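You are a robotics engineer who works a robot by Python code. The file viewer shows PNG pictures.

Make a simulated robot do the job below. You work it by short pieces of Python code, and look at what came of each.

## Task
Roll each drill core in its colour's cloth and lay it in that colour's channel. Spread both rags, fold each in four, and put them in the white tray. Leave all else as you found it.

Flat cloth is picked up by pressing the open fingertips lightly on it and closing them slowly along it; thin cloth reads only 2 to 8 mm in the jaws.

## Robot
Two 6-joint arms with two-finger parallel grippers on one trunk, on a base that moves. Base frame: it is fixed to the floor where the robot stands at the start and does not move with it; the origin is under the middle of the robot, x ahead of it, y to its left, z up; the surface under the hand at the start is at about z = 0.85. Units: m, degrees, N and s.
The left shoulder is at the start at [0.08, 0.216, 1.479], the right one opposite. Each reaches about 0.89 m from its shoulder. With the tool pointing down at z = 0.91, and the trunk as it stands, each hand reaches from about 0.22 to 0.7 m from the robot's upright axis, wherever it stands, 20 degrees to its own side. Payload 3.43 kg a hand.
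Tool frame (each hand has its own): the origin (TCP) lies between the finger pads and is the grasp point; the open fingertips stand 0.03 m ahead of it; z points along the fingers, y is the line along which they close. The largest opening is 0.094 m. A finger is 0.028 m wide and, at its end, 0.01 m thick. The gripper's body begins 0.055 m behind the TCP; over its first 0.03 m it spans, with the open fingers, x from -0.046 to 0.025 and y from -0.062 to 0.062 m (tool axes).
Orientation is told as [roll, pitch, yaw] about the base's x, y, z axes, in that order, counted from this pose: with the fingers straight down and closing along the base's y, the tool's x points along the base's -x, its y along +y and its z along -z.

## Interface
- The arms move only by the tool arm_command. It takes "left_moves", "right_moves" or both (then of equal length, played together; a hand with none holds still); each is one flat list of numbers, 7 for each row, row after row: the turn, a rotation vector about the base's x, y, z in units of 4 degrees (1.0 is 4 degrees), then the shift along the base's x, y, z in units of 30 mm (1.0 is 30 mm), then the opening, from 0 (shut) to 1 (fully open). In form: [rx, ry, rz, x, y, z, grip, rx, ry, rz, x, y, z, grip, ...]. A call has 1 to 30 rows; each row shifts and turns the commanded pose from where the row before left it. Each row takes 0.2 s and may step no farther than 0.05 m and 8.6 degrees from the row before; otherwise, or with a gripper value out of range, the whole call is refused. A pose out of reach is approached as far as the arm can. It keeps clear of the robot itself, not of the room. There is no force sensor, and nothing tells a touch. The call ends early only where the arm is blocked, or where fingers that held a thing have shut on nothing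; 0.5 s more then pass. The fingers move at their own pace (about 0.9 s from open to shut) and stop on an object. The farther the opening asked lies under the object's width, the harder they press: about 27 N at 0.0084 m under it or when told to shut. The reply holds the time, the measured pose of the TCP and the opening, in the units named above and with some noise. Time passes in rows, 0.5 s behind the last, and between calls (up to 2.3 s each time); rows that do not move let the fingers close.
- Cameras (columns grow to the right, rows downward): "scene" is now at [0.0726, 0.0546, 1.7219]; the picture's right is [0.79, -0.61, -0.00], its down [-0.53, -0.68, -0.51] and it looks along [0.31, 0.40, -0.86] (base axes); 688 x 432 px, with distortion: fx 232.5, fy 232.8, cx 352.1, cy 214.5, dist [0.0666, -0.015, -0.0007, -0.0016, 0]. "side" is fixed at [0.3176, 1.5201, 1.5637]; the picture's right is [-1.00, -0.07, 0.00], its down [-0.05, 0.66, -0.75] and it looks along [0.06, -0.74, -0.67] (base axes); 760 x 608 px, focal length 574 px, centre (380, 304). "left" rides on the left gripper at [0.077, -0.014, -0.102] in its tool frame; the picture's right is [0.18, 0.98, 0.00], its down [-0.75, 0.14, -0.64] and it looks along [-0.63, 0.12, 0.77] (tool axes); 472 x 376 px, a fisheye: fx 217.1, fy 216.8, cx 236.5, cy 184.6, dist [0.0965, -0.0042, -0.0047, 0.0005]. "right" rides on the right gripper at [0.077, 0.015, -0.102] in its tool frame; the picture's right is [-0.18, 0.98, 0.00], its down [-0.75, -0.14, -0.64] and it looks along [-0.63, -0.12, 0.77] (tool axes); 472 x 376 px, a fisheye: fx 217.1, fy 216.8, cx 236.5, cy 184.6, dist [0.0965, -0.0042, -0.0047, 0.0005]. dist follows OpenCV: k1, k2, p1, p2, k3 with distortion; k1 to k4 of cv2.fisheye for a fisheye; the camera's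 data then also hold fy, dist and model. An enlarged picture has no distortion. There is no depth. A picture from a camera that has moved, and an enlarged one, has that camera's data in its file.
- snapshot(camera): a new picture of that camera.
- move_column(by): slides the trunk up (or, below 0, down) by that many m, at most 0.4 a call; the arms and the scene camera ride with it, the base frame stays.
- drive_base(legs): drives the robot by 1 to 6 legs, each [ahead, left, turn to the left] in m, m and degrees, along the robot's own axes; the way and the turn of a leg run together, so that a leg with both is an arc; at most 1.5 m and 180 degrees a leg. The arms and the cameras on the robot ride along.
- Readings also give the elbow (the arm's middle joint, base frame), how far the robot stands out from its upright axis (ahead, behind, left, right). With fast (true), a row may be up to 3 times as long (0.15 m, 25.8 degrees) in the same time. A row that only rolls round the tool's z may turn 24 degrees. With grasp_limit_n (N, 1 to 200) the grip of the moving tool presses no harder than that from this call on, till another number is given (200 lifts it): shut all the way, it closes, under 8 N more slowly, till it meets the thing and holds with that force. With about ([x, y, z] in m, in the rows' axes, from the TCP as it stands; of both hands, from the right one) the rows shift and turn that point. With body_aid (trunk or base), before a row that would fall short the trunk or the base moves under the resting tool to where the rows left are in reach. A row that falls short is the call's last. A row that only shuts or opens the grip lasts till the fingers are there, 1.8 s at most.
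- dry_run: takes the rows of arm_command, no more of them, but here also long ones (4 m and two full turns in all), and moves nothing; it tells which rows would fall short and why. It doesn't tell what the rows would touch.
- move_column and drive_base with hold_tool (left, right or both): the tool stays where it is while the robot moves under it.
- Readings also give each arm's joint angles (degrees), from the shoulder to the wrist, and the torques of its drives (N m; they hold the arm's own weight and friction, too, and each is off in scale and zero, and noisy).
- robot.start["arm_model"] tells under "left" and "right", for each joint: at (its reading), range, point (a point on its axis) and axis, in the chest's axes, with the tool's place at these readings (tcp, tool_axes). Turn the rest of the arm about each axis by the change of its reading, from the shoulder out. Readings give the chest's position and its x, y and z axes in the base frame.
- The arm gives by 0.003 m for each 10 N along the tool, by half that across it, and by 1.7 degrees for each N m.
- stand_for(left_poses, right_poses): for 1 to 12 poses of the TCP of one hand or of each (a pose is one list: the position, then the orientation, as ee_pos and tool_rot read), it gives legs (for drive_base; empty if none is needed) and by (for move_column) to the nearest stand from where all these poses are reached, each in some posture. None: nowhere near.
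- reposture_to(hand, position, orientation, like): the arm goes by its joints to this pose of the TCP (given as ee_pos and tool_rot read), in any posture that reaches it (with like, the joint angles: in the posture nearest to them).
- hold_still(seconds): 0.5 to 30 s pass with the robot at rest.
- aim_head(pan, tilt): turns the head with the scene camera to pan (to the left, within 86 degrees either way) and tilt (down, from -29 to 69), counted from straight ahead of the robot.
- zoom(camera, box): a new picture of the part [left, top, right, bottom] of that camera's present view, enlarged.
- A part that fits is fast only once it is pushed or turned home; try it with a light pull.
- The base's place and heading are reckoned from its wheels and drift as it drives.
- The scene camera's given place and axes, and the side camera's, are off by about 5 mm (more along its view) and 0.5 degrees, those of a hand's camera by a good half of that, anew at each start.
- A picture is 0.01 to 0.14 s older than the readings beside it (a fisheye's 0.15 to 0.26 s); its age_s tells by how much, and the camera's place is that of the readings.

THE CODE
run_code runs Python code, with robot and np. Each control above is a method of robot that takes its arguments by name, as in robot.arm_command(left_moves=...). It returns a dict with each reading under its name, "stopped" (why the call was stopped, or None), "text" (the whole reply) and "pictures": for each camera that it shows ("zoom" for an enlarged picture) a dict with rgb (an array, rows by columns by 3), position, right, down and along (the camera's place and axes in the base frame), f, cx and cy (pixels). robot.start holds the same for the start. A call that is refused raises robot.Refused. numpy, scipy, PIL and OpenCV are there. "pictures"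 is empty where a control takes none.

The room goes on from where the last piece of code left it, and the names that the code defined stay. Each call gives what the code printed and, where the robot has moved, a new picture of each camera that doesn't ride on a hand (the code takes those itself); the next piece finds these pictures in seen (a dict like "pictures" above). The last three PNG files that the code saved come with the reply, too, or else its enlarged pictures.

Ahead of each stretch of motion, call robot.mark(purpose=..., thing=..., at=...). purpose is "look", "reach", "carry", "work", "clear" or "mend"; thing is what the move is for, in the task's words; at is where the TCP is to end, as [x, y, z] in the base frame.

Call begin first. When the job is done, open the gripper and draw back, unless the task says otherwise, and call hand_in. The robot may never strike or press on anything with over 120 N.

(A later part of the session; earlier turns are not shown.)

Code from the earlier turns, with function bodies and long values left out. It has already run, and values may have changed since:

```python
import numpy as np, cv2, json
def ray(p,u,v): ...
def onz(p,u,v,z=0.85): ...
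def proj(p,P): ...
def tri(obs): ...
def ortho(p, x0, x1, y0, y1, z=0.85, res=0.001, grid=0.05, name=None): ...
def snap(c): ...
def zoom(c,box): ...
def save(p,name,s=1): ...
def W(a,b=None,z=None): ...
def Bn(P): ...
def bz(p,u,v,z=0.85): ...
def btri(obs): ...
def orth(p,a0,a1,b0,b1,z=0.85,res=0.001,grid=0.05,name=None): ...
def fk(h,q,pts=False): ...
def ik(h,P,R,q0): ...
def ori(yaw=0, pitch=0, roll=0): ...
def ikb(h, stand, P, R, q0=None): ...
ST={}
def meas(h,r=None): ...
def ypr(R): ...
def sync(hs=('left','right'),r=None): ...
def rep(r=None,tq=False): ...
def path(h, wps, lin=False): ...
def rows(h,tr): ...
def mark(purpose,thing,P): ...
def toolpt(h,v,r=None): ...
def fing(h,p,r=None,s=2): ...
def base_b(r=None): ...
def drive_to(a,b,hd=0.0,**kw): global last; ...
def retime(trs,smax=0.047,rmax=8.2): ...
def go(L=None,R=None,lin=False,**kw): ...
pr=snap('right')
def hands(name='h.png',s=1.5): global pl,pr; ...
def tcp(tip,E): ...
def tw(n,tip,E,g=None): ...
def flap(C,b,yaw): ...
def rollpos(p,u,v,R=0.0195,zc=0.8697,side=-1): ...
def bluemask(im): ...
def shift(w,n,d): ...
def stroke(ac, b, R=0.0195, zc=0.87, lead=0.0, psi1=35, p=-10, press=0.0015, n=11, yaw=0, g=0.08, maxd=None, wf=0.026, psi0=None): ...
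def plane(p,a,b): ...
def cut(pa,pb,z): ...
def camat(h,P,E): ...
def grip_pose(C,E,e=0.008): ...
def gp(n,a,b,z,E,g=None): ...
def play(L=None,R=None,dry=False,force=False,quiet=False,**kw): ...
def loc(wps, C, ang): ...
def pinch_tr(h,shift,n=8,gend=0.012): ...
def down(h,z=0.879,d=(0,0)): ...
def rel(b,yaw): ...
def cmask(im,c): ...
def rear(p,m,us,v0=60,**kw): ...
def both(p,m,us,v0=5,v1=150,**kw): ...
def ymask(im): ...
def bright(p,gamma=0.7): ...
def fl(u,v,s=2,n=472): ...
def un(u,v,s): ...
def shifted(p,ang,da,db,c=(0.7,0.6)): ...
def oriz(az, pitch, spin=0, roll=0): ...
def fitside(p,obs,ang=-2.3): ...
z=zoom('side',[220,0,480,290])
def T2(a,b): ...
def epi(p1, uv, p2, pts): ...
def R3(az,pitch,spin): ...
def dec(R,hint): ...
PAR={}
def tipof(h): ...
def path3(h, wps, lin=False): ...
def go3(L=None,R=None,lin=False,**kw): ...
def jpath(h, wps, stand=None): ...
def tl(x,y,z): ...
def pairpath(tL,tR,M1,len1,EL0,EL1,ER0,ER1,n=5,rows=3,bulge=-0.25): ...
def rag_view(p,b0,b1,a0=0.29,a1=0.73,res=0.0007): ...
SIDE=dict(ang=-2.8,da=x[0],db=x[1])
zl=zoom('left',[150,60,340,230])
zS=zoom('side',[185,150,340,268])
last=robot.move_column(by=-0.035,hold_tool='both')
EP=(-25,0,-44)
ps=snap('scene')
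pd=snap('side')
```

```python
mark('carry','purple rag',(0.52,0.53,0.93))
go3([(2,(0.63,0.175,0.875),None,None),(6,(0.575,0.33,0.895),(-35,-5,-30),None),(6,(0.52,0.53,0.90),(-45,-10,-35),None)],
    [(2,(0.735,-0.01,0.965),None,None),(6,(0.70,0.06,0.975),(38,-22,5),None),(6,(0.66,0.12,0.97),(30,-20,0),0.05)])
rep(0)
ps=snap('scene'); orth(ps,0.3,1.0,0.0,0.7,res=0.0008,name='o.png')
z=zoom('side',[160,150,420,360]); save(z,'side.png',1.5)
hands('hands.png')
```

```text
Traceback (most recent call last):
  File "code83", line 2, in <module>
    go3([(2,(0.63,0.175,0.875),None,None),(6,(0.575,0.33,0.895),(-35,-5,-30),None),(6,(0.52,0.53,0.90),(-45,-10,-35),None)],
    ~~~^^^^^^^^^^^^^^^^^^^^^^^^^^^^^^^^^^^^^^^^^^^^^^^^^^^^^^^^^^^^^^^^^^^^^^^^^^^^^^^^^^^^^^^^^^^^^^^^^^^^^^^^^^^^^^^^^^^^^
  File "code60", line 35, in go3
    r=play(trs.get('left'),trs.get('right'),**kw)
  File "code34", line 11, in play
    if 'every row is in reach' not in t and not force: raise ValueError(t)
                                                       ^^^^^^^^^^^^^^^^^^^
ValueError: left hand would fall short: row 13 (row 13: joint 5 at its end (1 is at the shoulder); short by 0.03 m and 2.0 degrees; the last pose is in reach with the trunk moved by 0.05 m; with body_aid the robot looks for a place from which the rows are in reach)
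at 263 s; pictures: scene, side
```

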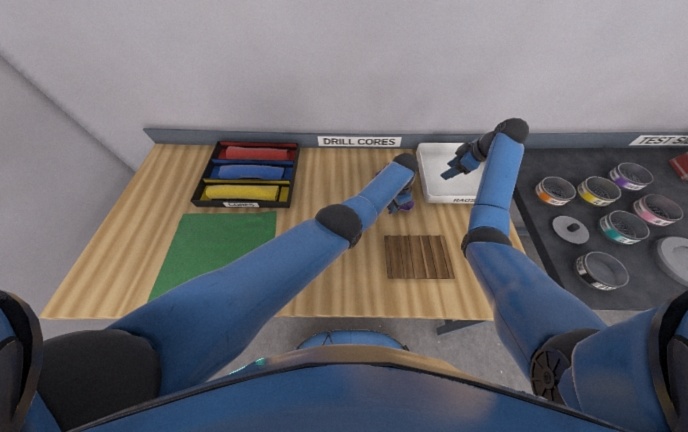

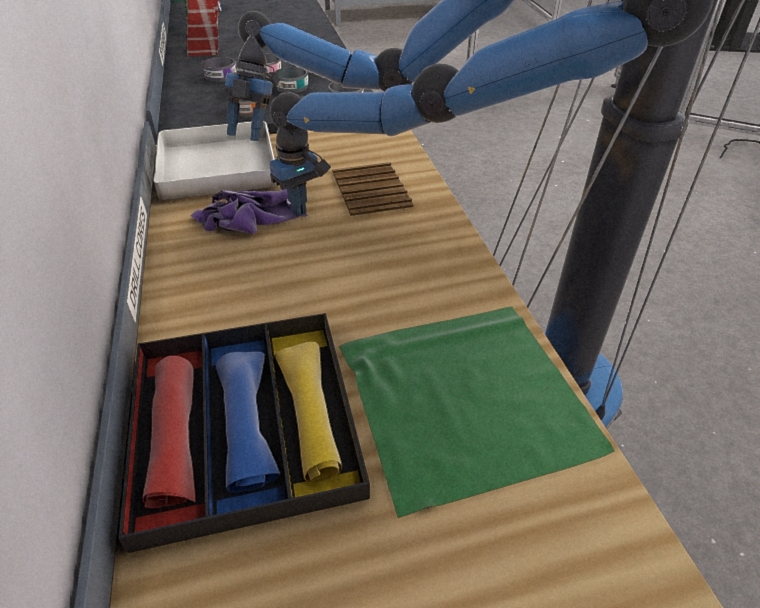

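```python
print(last['text'] if isinstance(last,dict) and 'text' in last else last)
for endp,E1,E2 in [((0.52,0.53,0.90),(-35,-10,-30),(-45,-25,-35)),((0.53,0.52,0.90),(-25,-10,-40),(-25,-25,-45)),((0.53,0.52,0.90),(-25,-10,-40),(-10,-20,-60)),((0.55,0.52,0.90),(-25,-5,-44),(-25,-10,-44)),((0.53,0.52,0.90),(-25,-10,-30),(-25,-25,-25))]:
    try:
        go3([(2,(0.63,0.175,0.875),None,None),(6,(0.575,0.33,0.895),E1,None),(6,endp,E2,None)],
    [(2,(0.735,-0.01,0.965),None,None),(6,(0.70,0.06,0.975),(38,-22,5),None),(6,(0.66,0.12,0.97),(30,-20,0),0.05)],dry=True)
        print('ok',endp,E2)
    except Exception as e: print(endp,E2,str(e)[:200])
print(robot.start['arm_model']['left'])
```

```text
time_s: 262.9
left_ee_pos: [0.5687, 0.3663, 0.8828]
left_tool_rot: [0.3, -0.3, -50.9]
left_opening: 0.0035
left_joint angles: [-36.5, 55.4, 0.0, 26.2, -0.1, -81.2, -29.4]
left_joint torques: [0.24, 22.69, -0.49, 3.38, -0.26, 0.02, -0.01]
left_elbow: [0.28, 0.479, 1.171]
right_ee_pos: [0.7026, 0.2016, 0.9852]
right_tool_rot: [-4.5, -24.7, 74.0]
right_opening: 0.05
right_joint angles: [20.6, 40.1, 0.0, 70.6, 23.7, -100.3, -72.1]
right_joint torques: [-0.34, 20.03, -0.53, 6.66, 0.5, 0.21, 0.04]
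right_elbow: [0.355, 0.154, 1.093]
left joints allow a turn about the tool's z of: [140.0, -200.0]
trunk travel left (down, up): [-0.677, 0.163]
robot x, y, heading: [-0.0418, 0.3646, 15.3]
stands out: [0.72, 0.36, 0.38, 0.47]
chest position: [-0.039, 0.3665, 1.346]
chest axes: [[0.9656, 0.2599, 0.0004], [-0.2599, 0.9656, 0.0], [-0.0004, -0.0001, 1.0]]
head pan, tilt: [0.0, 58.0]
left rows 15 max step 0.0431 max turn 4.3
right rows 15 max step 0.015 max turn 2.6
every row is in reach
ok (0.52, 0.53, 0.9) (-45, -25, -35)
left rows 14 max step 0.0439 max turn 3.5
right rows 14 max step 0.0161 max turn 2.8
every row is in reach
ok (0.53, 0.52, 0.9) (-25, -25, -45)
left rows 14 max step 0.0431 max turn 2.7
right rows 14 max step 0.0161 max turn 2.8
every row is in reach
ok (0.53, 0.52, 0.9) (-10, -20, -60)
left rows 14 max step 0.0424 max turn 1.1
right rows 14 max step 0.0161 max turn 2.8
every row is in reach
ok (0.55, 0.52, 0.9) (-25, -10, -44)
left rows 14 max step 0.0439 max turn 3.8
right rows 14 max step 0.0161 max turn 2.8
every row is in reach
ok (0.53, 0.52, 0.9) (-25, -25, -25)
{'at': [39.77, 9.61, 0.0, 104.69, 0.0, -114.29, -39.91], 'range': [[-107.0, 107.0], [-66.0, 124.0], [0.0, 0.0], [2.0, 147.0], [-164.0, 164.0], [-115.0, 115.0], [-172.0, 172.0]], 'point': [[0.0797, 0.2155, 0.1021], [0.0797, 0.2155, 0.0002], [0.0937, 0.2271, -0.107], [0.1543, 0.2776, -0.3509], [0.2372, 0.3466, -0.3428], [0.3885, 0.4725, -0.2539], [0.3885, 0.4725, -0.3239]], 'axis': [[-0.0002, -0.0001, 1.0], [0.6397, -0.7686, 0.0], [0.0, 0.0, 0.0], [0.6397, -0.7686, 0.0], [-0.7004, -0.583, -0.4117], [0.6397, -0.7686, 0.0001], [-0.0003, -0.0002, 1.0]], 'slides': [False, False, False, False, False, False, False], 'tcp': [0.3885, 0.4725, -0.4589], 'tool_axes': [[-1.0, 0.0024, -0.0003], [0.0024, 1.0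, 0.0002], [0.0003, 0.0002, -1.0]]}
at 263 s; pictures: scene, side
```

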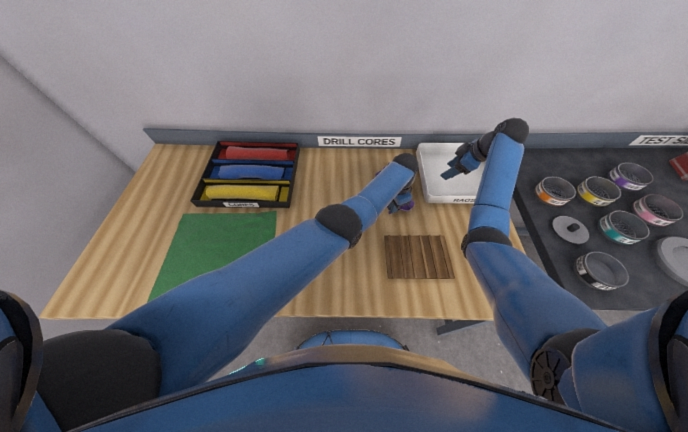

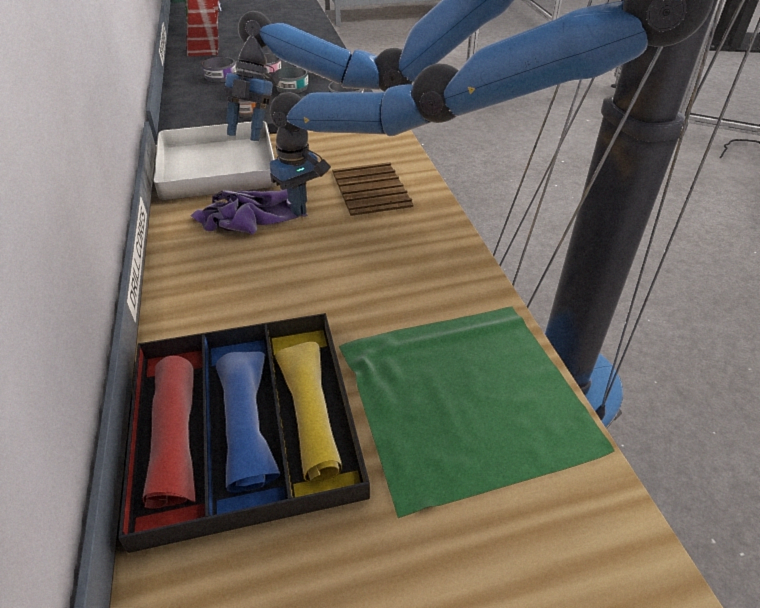

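```python
mark('carry','purple rag',(0.52,0.53,0.93))
go3([(2,(0.63,0.175,0.875),None,None),(6,(0.575,0.33,0.895),(-35,-10,-30),None),(6,(0.52,0.53,0.90),(-45,-25,-35),None)],
    [(2,(0.735,-0.01,0.965),None,None),(6,(0.70,0.06,0.975),(38,-22,5),None),(7,(0.66,0.12,0.97),(30,-20,0),0.05)])
rep(0)
ps=snap('scene'); orth(ps,0.3,1.0,0.0,0.7,res=0.0008,name='o.png')
z=zoom('side',[160,150,420,360]); save(z,'side.png',1.5)
hands('hands.png')
```

```text
left P [0.5117 0.5385 0.927 ] ypr [-82.7 -17.5 -18.1] open 0.0024 err mm [ 0.7 -0.4 -0.2] q [8.8, -7.4, 0.0, 128.3, 19.5, -103.5, -78.1]
right P [0.6514 0.1148 0.9975] ypr [ 31.7 -17.1  10. ] open 0.05 err mm [ 0.3 -0.1 -0.7] q [4.5, 22.8, 0.0, 104.8, 12.6, -111.1, -31.7]
t 266.4 stopped None chest [0.078 0.36  1.346]
left P [0.5117 0.5385 0.927 ] ypr [-82.7 -17.5 -18.1] open 0.0024 err mm [ 0.7 -0.4 -0.2] q [8.8, -7.4, 0.0, 128.3, 19.5, -103.5, -78.1]
right P [0.6514 0.1148 0.9975] ypr [ 31.7 -17.1  10. ] open 0.05 err mm [ 0.3 -0.1 -0.7] q [4.5, 22.8, 0.0, 104.8, 12.6, -111.1, -31.7]
t 266.4 stopped None chest [0.078 0.36  1.346]
at 266 s; pictures: scene, side, o.png, side.png, hands.png
```

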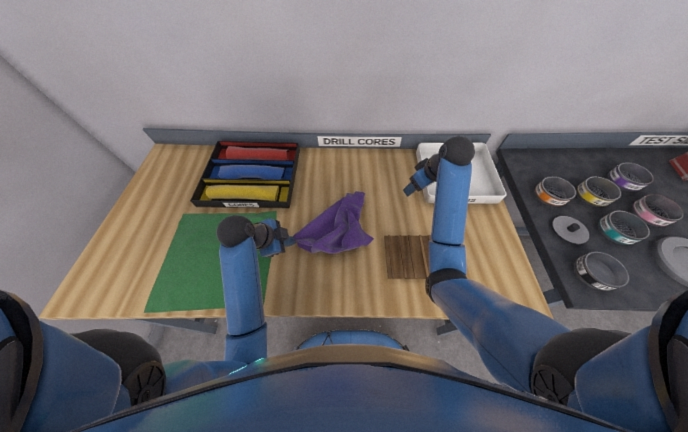

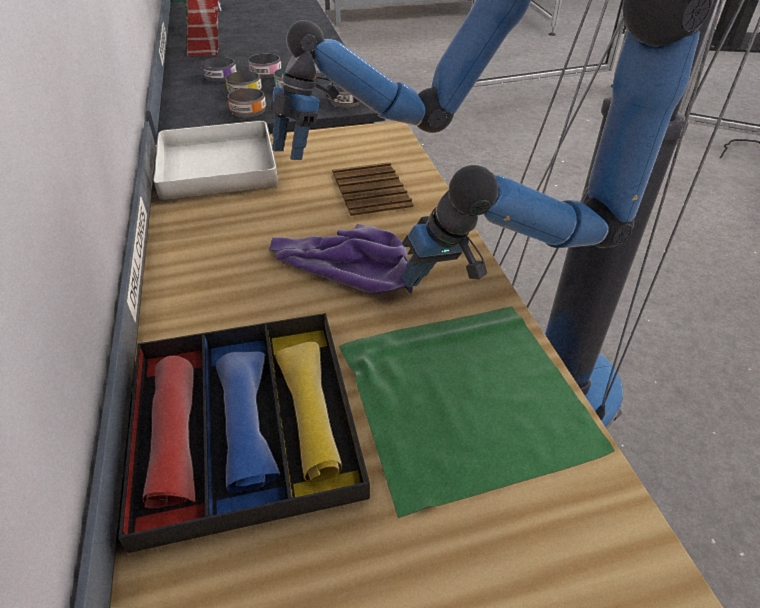

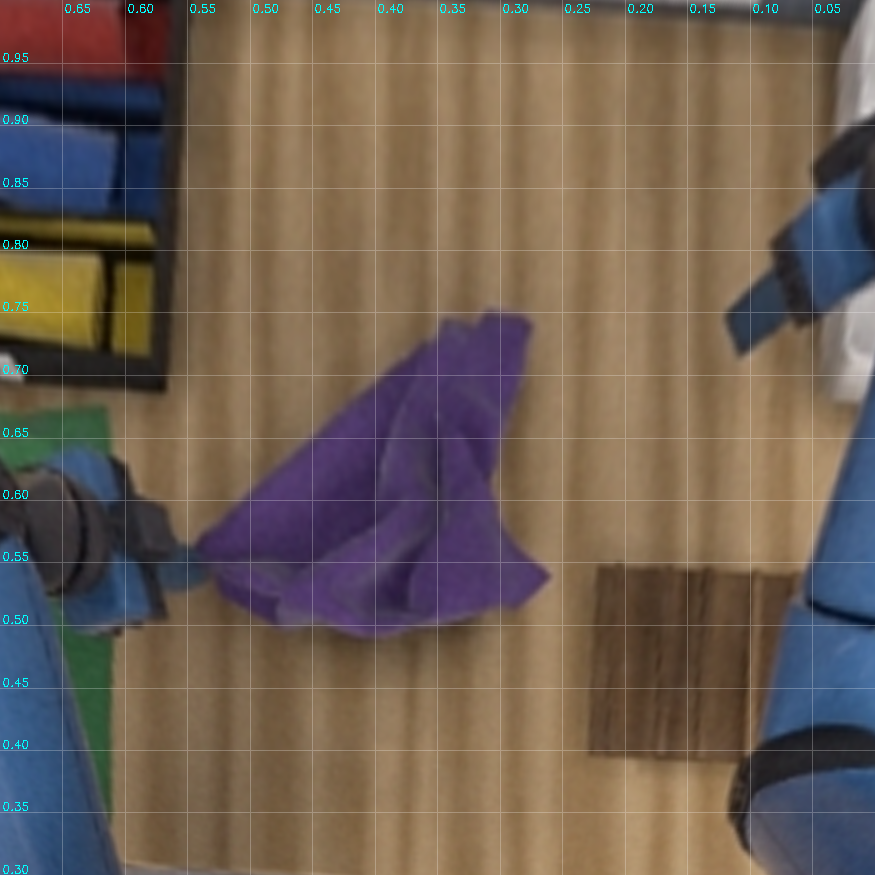

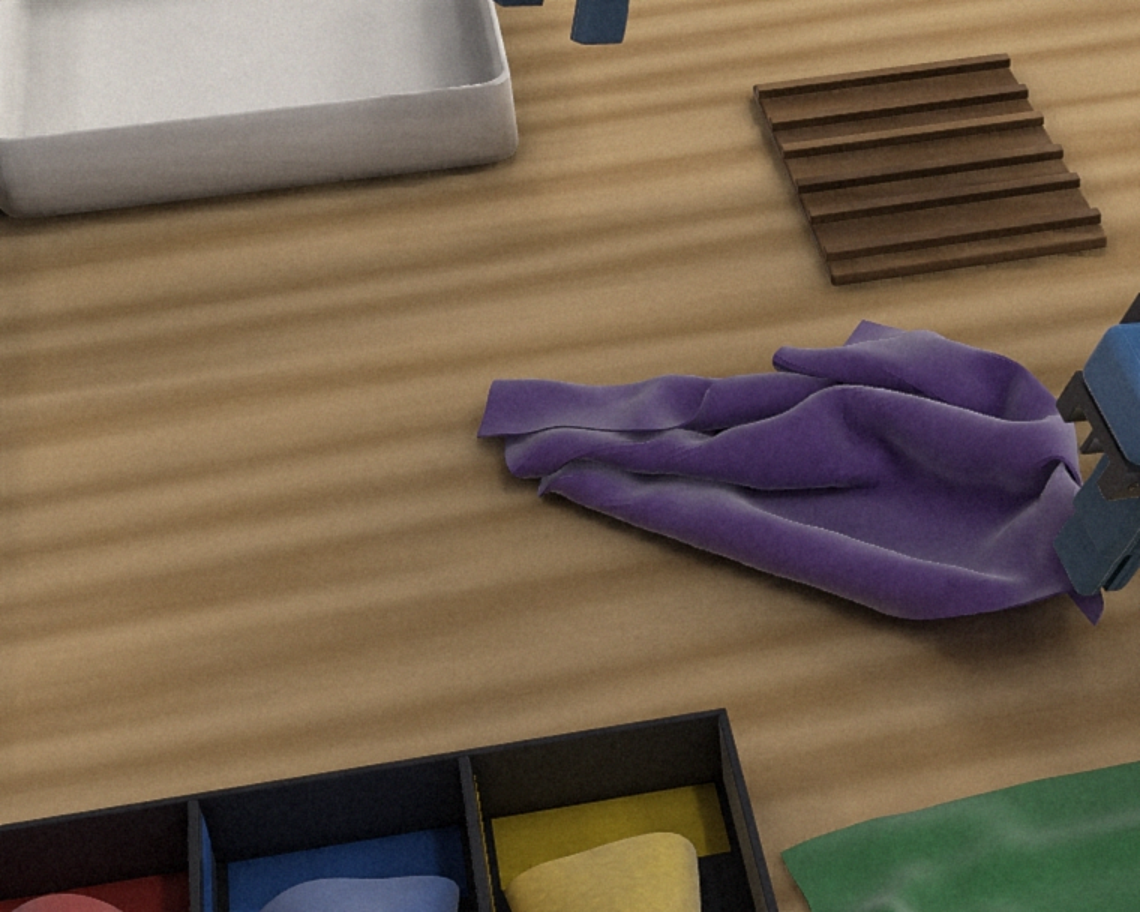

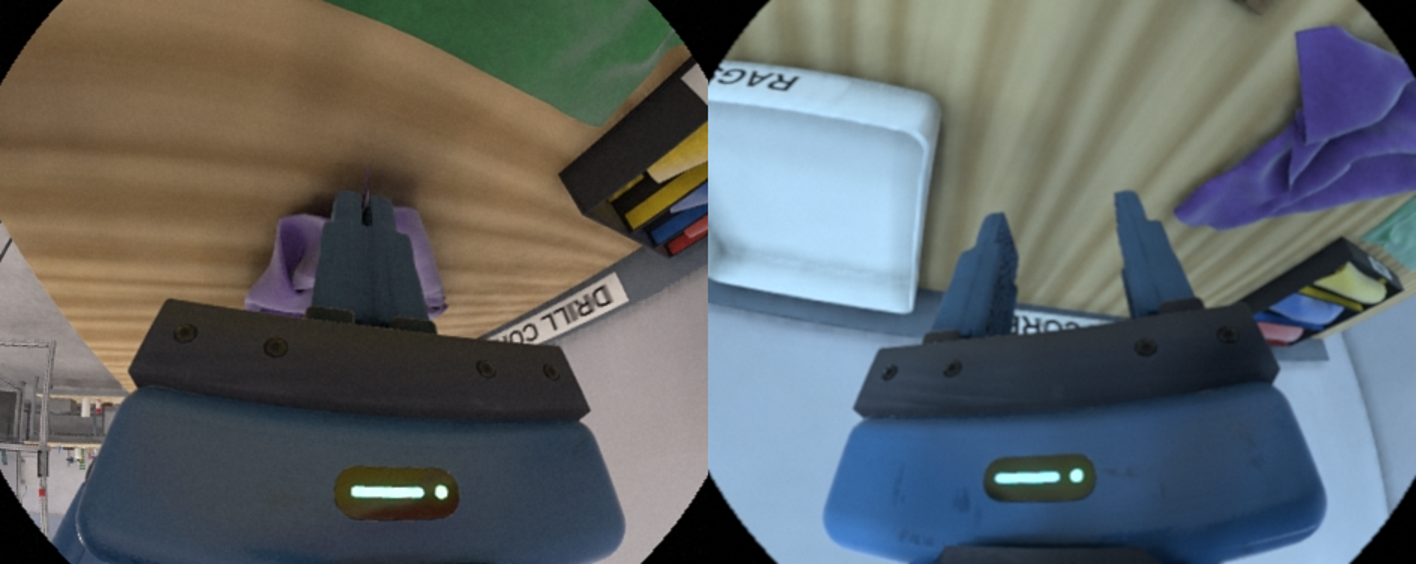

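```python
z1=zoom('scene',[290,185,390,265]); save(bright(z1,0.7),'z1.png',1.5)
orth(z1,0.44,0.66,0.22,0.56,z=0.853,res=0.0003,grid=0.02,name='o.png')
z2=zoom('right',[350,0,472,100]); save(bright(z2,0.8),'z2.png',1.5)
```

```text
at 266 s; pictures: z1.png, o.png, z2.png
```

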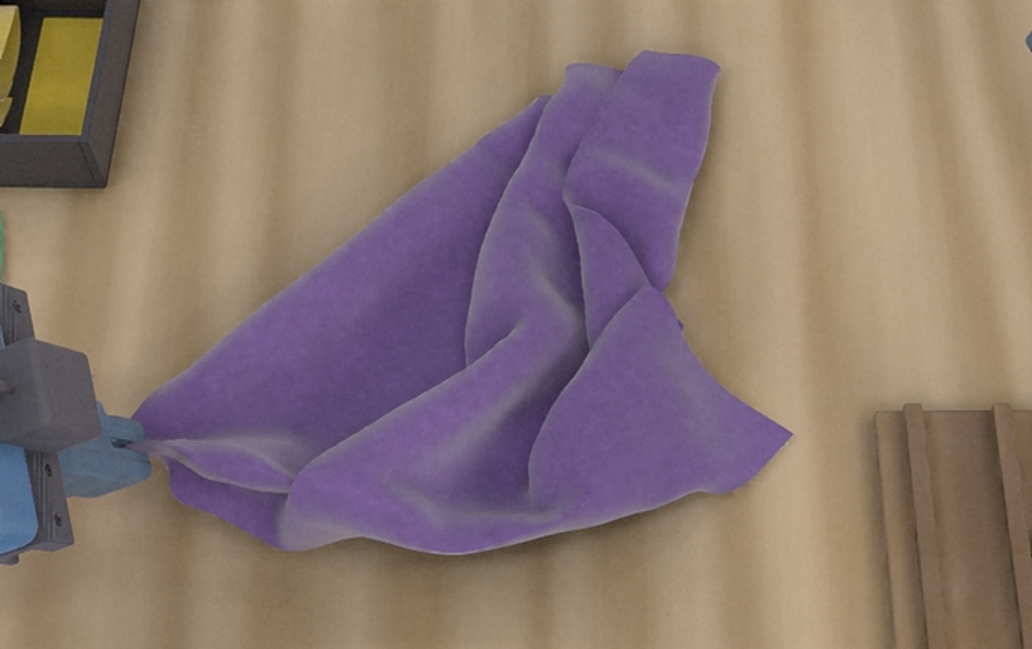

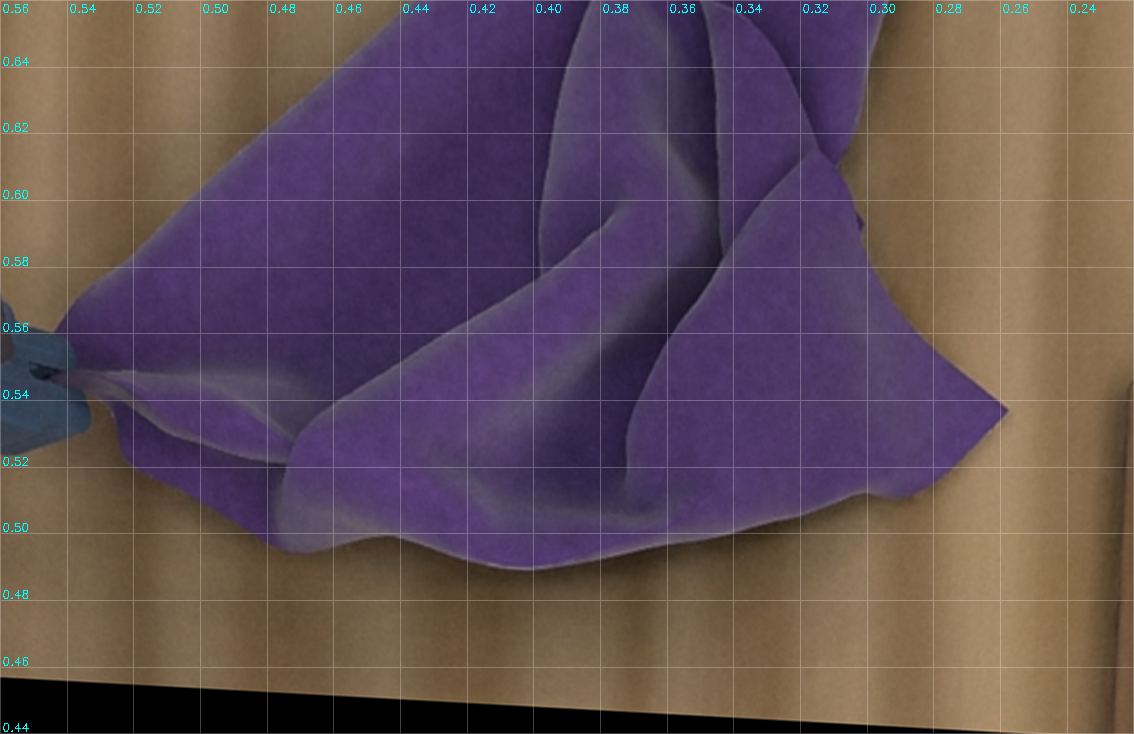

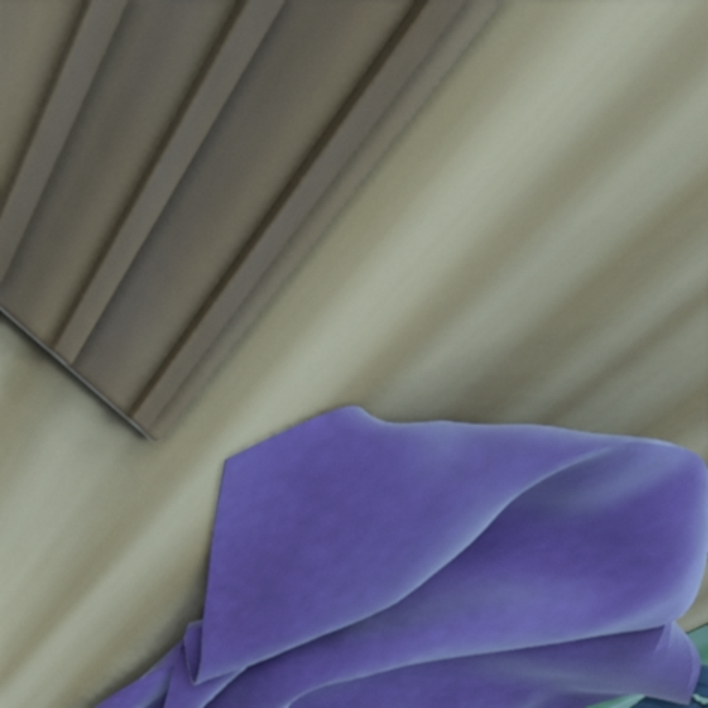

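```python
zs=zoom('side',[320,205,400,269]); save(bright(zs,0.7),'zs.png',1.5)
print(zs['rgb'].shape, z1['rgb'].shape, z2['rgb'].shape, SIDE)
for nm,u1,u2 in [('corner',(792,434),(226,459)),('bend',(722,492),(352,405)),('peak',(648,286),(198,683))]:
    print(nm, btri([(z1,u1[0]/1.5,u1[1]/1.5),(z2,u2[0]/1.5,u2[1]/1.5)]))
print(bz(z1,792/1.5,434/1.5,0.852), bz(z2,226/1.5,459/1.5,0.852))
print('rack corner',bz(z1,877/1.5,412/1.5,0.856), bz(z2,155/1.5,438/1.5,0.852))
```

```text
(608, 760, 3) (433, 688, 3) (472, 472, 3) {'ang': -2.8, 'da': np.float64(-0.01601115730055262), 'db': np.float64(-0.05918370028998945)}
corner (array([0.5414, 0.2569, 0.8442]), array([0.0004, 0.0004]))
bend (array([0.516 , 0.2892, 0.8417]), array([0.0003, 0.0003]))
peak (array([0.602 , 0.3163, 0.8744]), array([0.0003, 0.0003]))
[0.5372 0.2577 0.852 ] [0.5421 0.2507 0.852 ]
rack corner [0.5438 0.2204 0.856 ] [0.5476 0.2183 0.852 ]
at 266 s; pictures: zs.png
```

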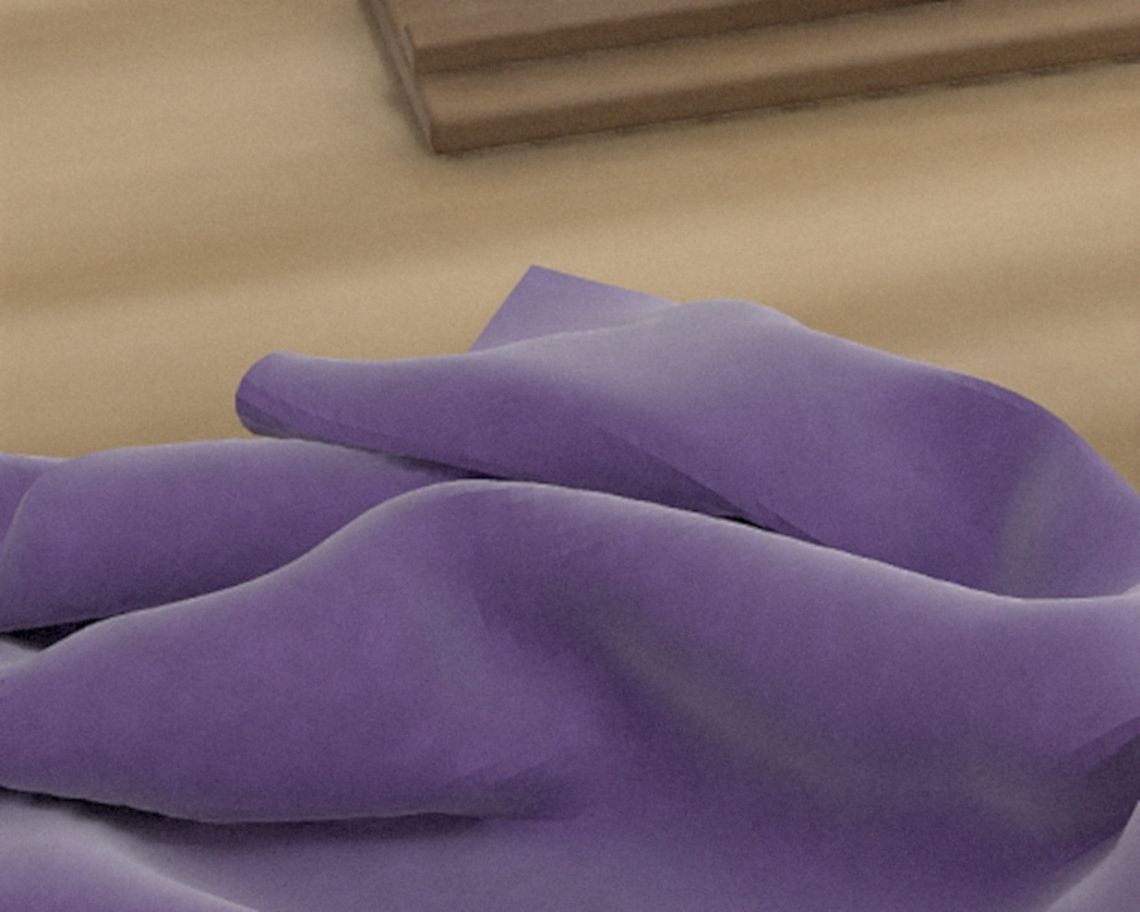

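```python
C=np.array([0.538,0.257]); e_t=np.array([np.cos(np.radians(131)),np.sin(np.radians(131))]); e_s=np.array([np.cos(np.radians(41)),np.sin(np.radians(41))])
c=C+0.019*e_t+0.030*e_s; print(c)
mark('reach','purple rag',(c[0],c[1],0.88))
go3(None,[(6,(0.585,0.235,0.935),(25,-8,65),0.048),(4,(c[0],c[1],0.893),(22,0,109),0.046)])
pr=snap('right'); save(bright(pr,0.8),'r.png',2)
z1=zoom('scene',[290,185,390,265]); save(bright(z1,0.7),'z1.png',1.5)
orth(pr,0.48,0.62,0.21,0.37,z=0.852,res=0.0002,grid=0.02,name='o.png')
```

```text
[0.54817617 0.29102125]
Traceback (most recent call last):
  File "code88", line 4, in <module>
    go3(None,[(6,(0.585,0.235,0.935),(25,-8,65),0.048),(4,(c[0],c[1],0.893),(22,0,109),0.046)])
    ~~~^^^^^^^^^^^^^^^^^^^^^^^^^^^^^^^^^^^^^^^^^^^^^^^^^^^^^^^^^^^^^^^^^^^^^^^^^^^^^^^^^^^^^^^^
  File "code60", line 35, in go3
    r=play(trs.get('left'),trs.get('right'),**kw)
  File "code34", line 11, in play
    if 'every row is in reach' not in t and not force: raise ValueError(t)
                                                       ^^^^^^^^^^^^^^^^^^^
ValueError: right hand would fall short: row 6, 7, 8, 10, 12 (row 6: joint 5 at its end (1 is at the shoulder); short by 0.018 m and 8.0 degrees; the last pose is in reach with the trunk moved by 0.05 m; with body_aid the robot looks for a place from which the rows are in reach)
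at 266 s; pictures: scene, side
```

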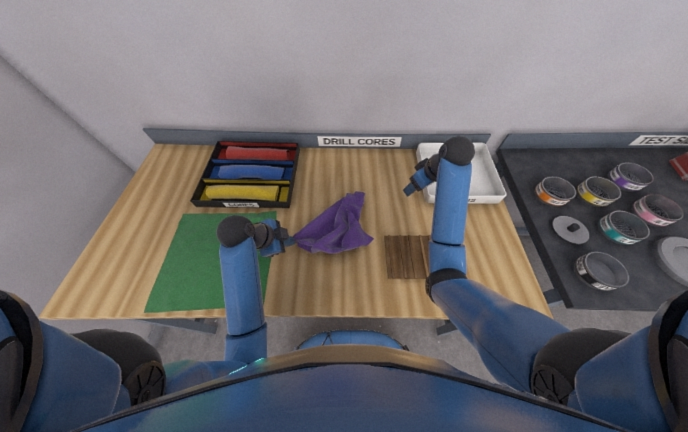

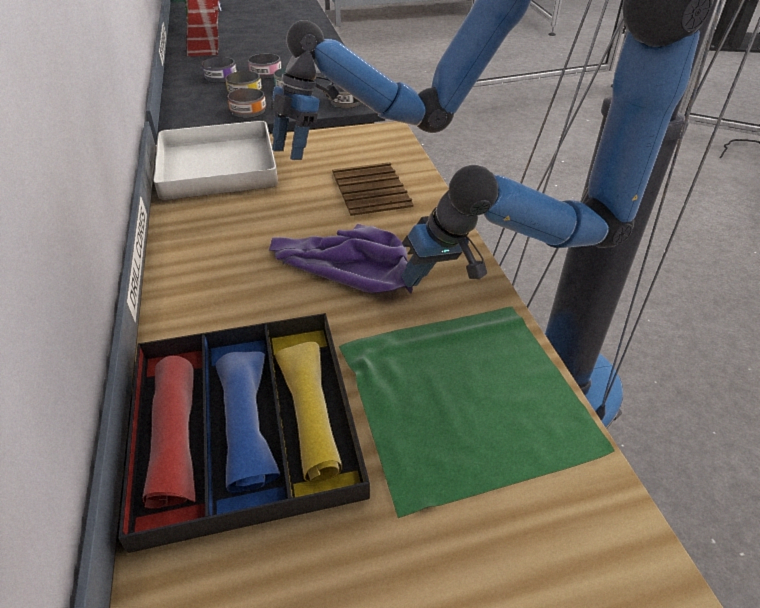

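```python
import inspect
def chk(h,stand,tip,E):
    R=R3(*E); P=np.array(tip)-0.03*R[:,2]
    return ikb(h,stand,P,R)
print(chk('right',(-0.04,0.42,1.45,-3),(0.548,0.291,0.85),(22,0,109)))
print(chk('right',(0.077,0.36,1.346,-3),(0.548,0.291,0.89),(22,0,109)))
print(R3(0,-40,90).round(2), R3(0,-40,-90).round(2))
```

```text
(array([ -13.,   31.,    0.,   53.,   -0.,  -84., -121.]), np.float64(0.0))
(array([ -24.,   14.,    0.,  103.,    0., -115., -110.]), np.float64(0.0115))
[[-0.   -0.77  0.64]
 [-1.    0.    0.  ]
 [-0.   -0.64 -0.77]] [[-0.    0.77  0.64]
 [ 1.    0.   -0.  ]
 [-0.    0.64 -0.77]]
at 266 s; pictures: none, as the robot has not moved
```

```python
poses=[('right',(0.548,0.291,0.85),(22,0,109)),('right',(0.548,0.291,0.90),(22,0,109)),
 ('right',(0.60,0.28,1.05),(0,-35,90)),('left',(0.60,0.55,1.05),(0,-35,-90)),
 ('right',(0.66,0.275,1.21),(0,-55,90)),('left',(0.66,0.555,1.21),(0,-55,-90)),
 ('right',(0.52,0.275,1.02),(0,-40,90)),('left',(0.52,0.555,1.02),(0,-40,-90)),
 ('right',(0.43,0.275,0.91),(0,-20,90)),('left',(0.43,0.555,0.91),(0,-20,-90)),
 ('right',(0.36,0.275,0.85),(0,0,90)),('left',(0.36,0.555,0.85),(0,0,-90)),
 ('right',(0.51,0.265,0.85),(0,0,90)),('left',(0.51,0.565,0.85),(0,0,-90))]
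for st in [(-0.05,0.42,1.43,-3),(-0.05,0.42,1.479,-3),(-0.02,0.42,1.479,-3),(0.0,0.42,1.50,-3),(-0.08,0.42,1.40,-3)]:
    out=[]
    for h,t,E in poses:
        q,e=chk(h,st,t,E); out.append('%d/%d/%d%s'%(q[1],q[3],q[5],'' if e<0.001 else '!%.3f'%e))
    print(st,out)
```

```text
(-0.05, 0.42, 1.43, -3) ['32/55/-86', '31/65/-96', '21/101/-87', '18/106/-89', '30/107/-83', '28/112/-85', '5/116/-81', '1/120/-82', '-2/110/-89', '-5/113/-89', '-1/101/-100', '-4/104/-100', '23/69/-92', '19/75/-94']
(-0.05, 0.42, 1.479, -3) ['36/39/-74', '32/55/-87', '18/96/-80', '15/101/-81', '25/105/-76', '23/110/-78', '2/110/-72', '-1/113/-73', '-3/102/-80', '-6/106/-80', '-1/92/-91', '-4/96/-91', '25/57/-82', '20/64/-84']
(-0.02, 0.42, 1.479, -3) ['28/53/-80', '26/65/-91', '14/102/-82', '11/107/-83', '22/111/-78', '19/116/-80', '-3/115/-73', '-6/118/-73', '-7/107/-80', '-11/110/-80', '-6/97/-91', '-9/100/-91', '19/66/-85', '15/72/-87']
(0.0, 0.42, 1.5, -3) ['25/54/-78', '22/67/-89', '10/104/-79', '7/108/-80', '17/114/-77', '14/118/-78', '-6/115/-69', '-10/118/-69', '-10/106/-76', '-14/109/-76', '-8/96/-87', '-11/99/-87', '16/67/-83', '12/72/-84']
(-0.08, 0.42, 1.4, -3) ['38/50/-87', '37/60/-97', '27/97/-89', '24/102/-92', '37/102/-84', '34/107/-86', '11/113/-85', '8/118/-86', '4/109/-93', '1/113/-94', '4/100/-105', '1/104/-105', '29/65/-94', '24/72/-97']
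at 266 s; pictures: none, as the robot has not moved
```

```python
mark('reach','purple rag',(c[0],c[1],0.88))
last=robot.move_column(by=0.10,hold_tool='both'); print(last['stopped']); sync()
r=drive_to(-0.04,0.42,-3.0,hold_tool='left'); 
rep(0); print(base_b()); print(ST, PAR)
z1=zoom('scene',[300,140,420,230]); save(bright(z1,0.7),'z1.png',1.5)
orth(z1,0.44,0.66,0.20,0.56,z=0.852,res=0.0003,grid=0.02,name='o.png')
```

```text
None
left P [0.5156 0.5346 0.9265] ypr [-82.9 -17.3 -18.1] open 0.0024 err mm [0. 0. 0.] q [-1.3, 6.9, 0.0, 93.9, 15.9, -81.6, -75.1]
right P [0.5362 0.1697 0.9969] ypr [ 31.5 -17.1   9.9] open 0.05 err mm [0. 0. 0.] q [4.5, 16.8, 0.0, 94.7, 11.8, -95.3, -35.2]
t 271.9 stopped None chest [-0.035  0.418  1.445]
base [-0.0354  0.4178 -3.4   ]
left P [0.5156 0.5346 0.9265] ypr [-82.9 -17.3 -18.1] open 0.0024 err mm [0. 0. 0.] q [-1.3, 6.9, 0.0, 93.9, 15.9, -81.6, -75.1]
right P [0.5362 0.1697 0.9969] ypr [ 31.5 -17.1   9.9] open 0.05 err mm [0. 0. 0.] q [4.5, 16.8, 0.0, 94.7, 11.8, -95.3, -35.2]
t 271.9 stopped None chest [-0.035  0.418  1.445]
(np.float64(-0.03536036860132493), np.float64(0.4178483748112208), -3.3999999999999986)
{'left': {'P': array([0.51557181, 0.53461459, 0.9265    ]), 'R': array([[-0.11769972,  0.9476807 ,  0.29672896],
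       [ 0.93168921,  0.20878842, -0.29725848],
       [-0.34365969,  0.24147193, -0.90751822]]), 'g': 0.0}, 'right': {'P': array([0.53623173, 0.16970616, 0.9969    ]), 'R': array([[-0.81451458, -0.49997685,  0.29426034],
       [-0.47215759,  0.86602474,  0.16452467],
       [-0.33709526, -0.00492951, -0.94145764]]), 'g': 0.05}} {'left': array([-45., -25., -35.]), 'right': array([ 30., -20.,   0.])}
at 272 s; pictures: scene, side, z1.png, o.png
```

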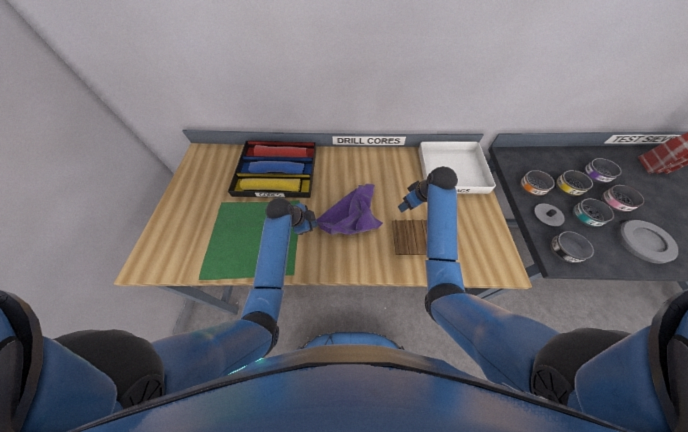

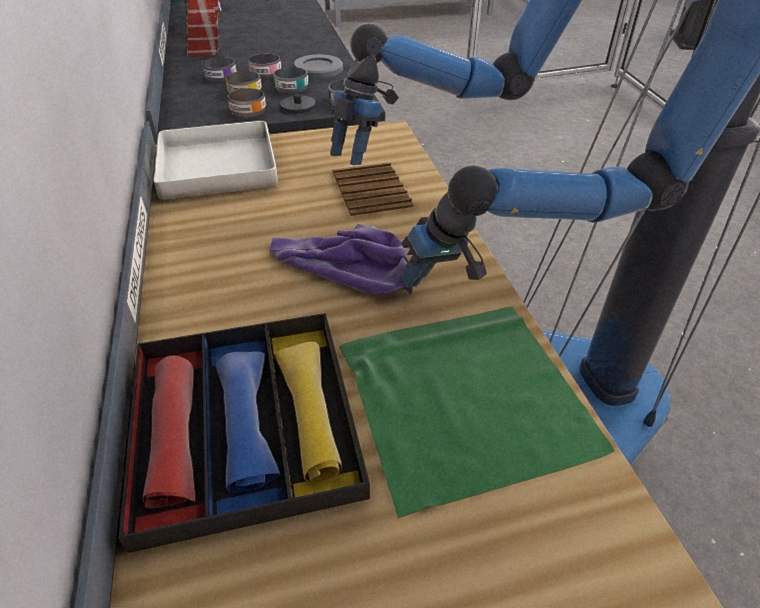

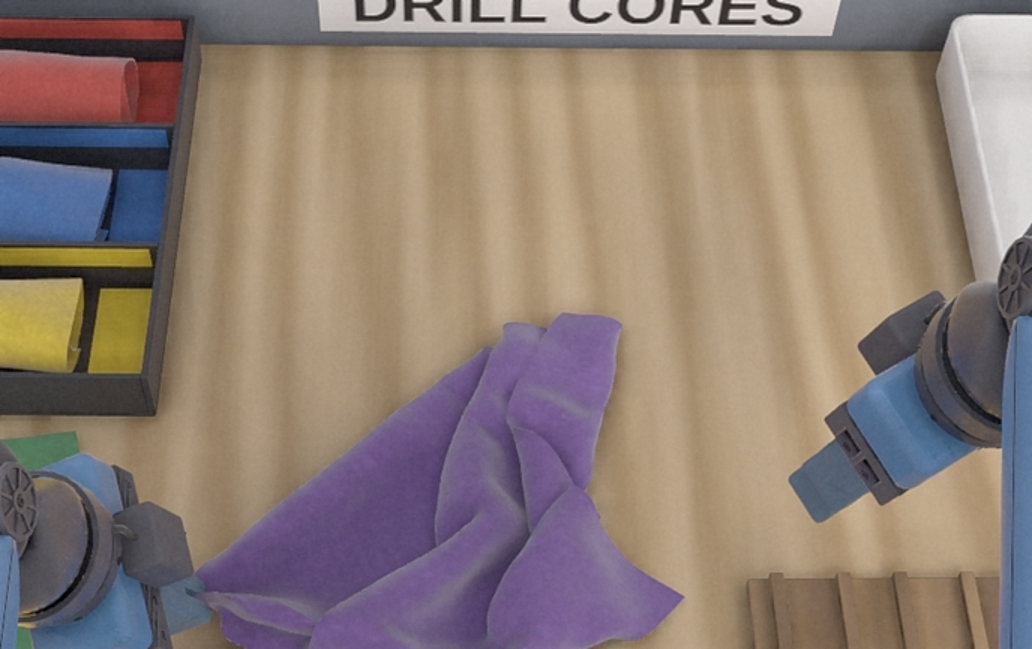

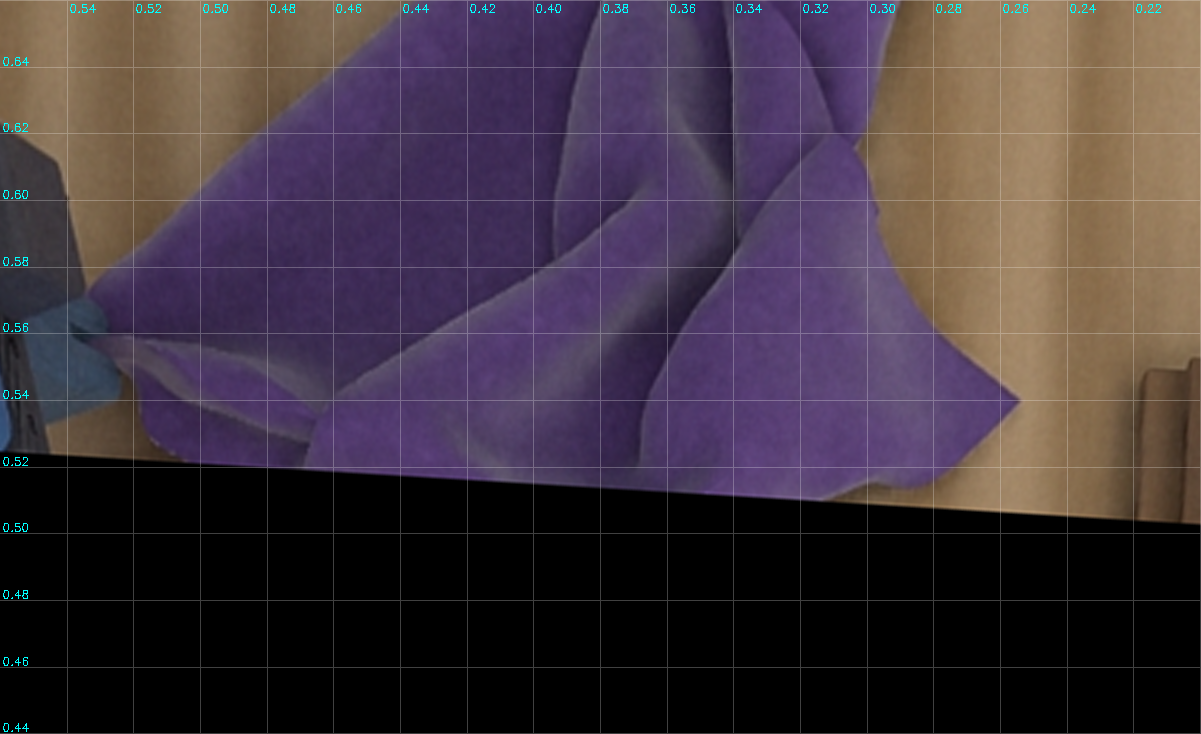

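```python
C=np.array([0.540,0.254])
c=C+0.019*e_t+0.030*e_s; print(c)
mark('reach','purple rag',(c[0],c[1],0.88))
go3(None,[(5,(0.548,0.26,0.93),(22,-6,75),0.048),(3,(c[0],c[1],0.890),(17,0,114),0.046)],quiet=True)
pr=snap('right'); save(bright(pr,0.8),'r.png',2)
orth(pr,0.48,0.62,0.21,0.37,z=0.852,res=0.0002,grid=0.02,name='o.png')
```

```text
[0.55017617 0.28802125]
at 275 s; pictures: scene, side, r.png, o.png
```

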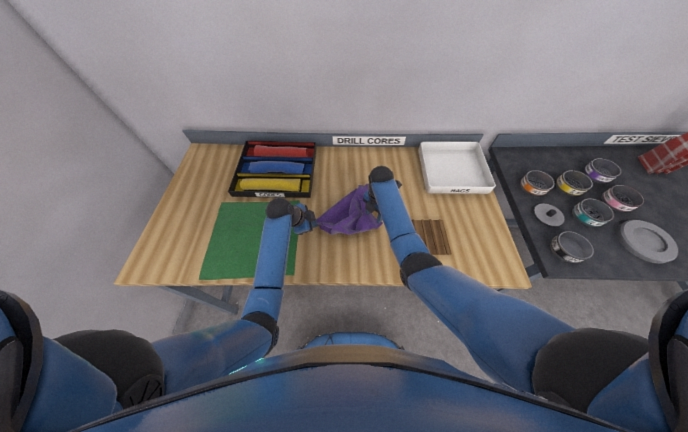

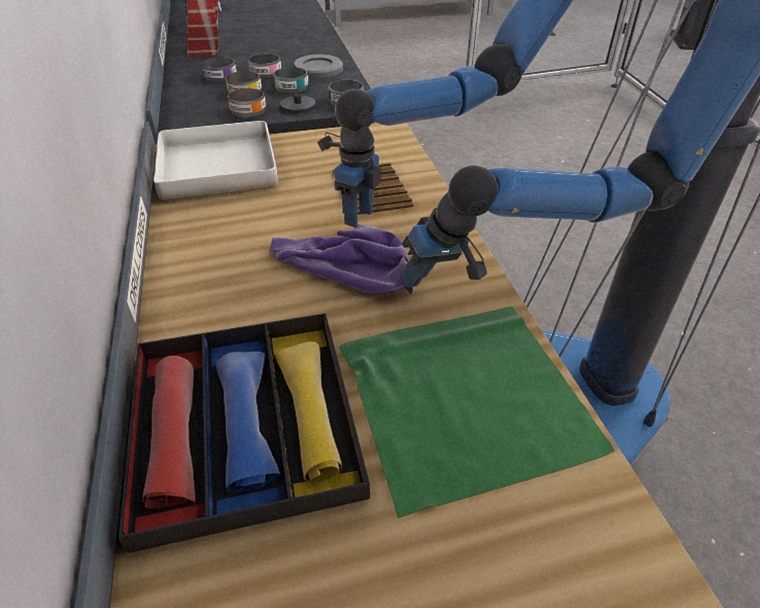

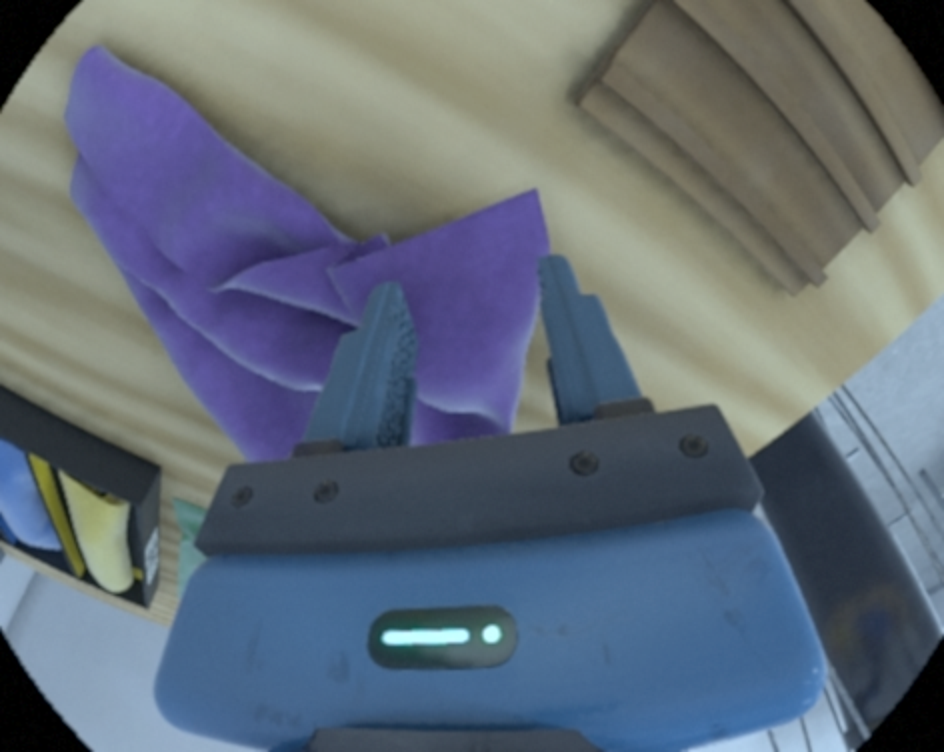

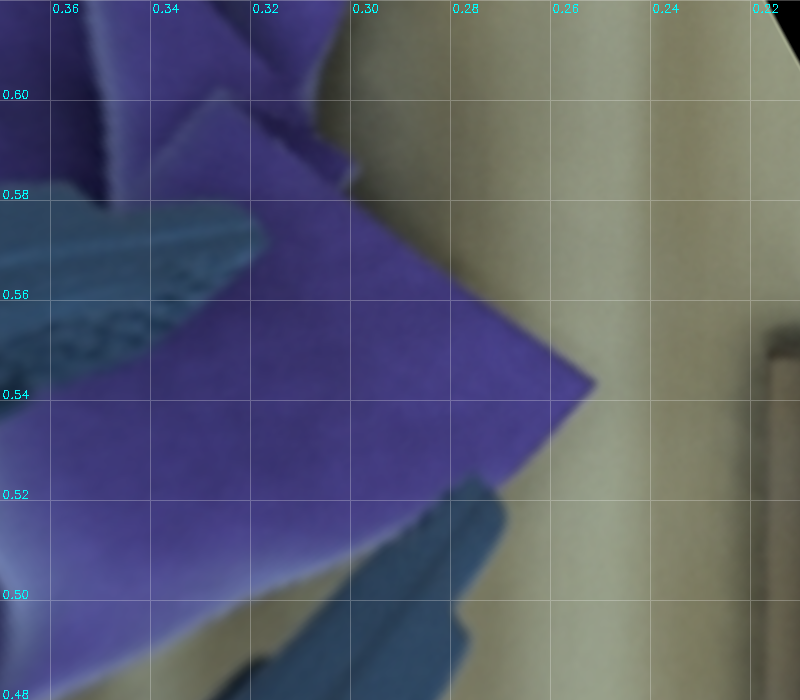

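```python
C=np.array([0.542,0.2525])
e_t=np.array([np.cos(np.radians(134)),np.sin(np.radians(134))]); e_s=np.array([np.cos(np.radians(44)),np.sin(np.radians(44))])
c=C+0.020*e_t+0.0295*e_s; print(c)
go3(None,[(3,(c[0],c[1],0.858),(17,0,117),None),(2,(c[0],c[1],0.8494),None,None)])
pr=snap('right'); save(bright(pr,0.8),'r.png',2)
z=zoom('right',[150,70,330,230]); save(bright(z,0.8),'z.png',1.5)
```

```text
[0.54932736 0.28737922]
left P [0.5143 0.5349 0.9272] ypr [-83.  -17.3 -18.2] open 0.0024 err mm [-1.3  0.3  0.7] q [-1.3, 6.8, 0.0, 93.9, 15.9, -81.6, -75.1]
right P [0.5496 0.2881 0.8828] ypr [133.9  -0.5   0.2] open 0.0441 err mm [0.2 0.7 3.4] q [-13.2, 29.8, 0.0, 55.7, 0.1, -85.1, -124.2]
t 276.8 stopped None chest [-0.037  0.418  1.445]
at 277 s; pictures: scene, side, r.png, z.png
```

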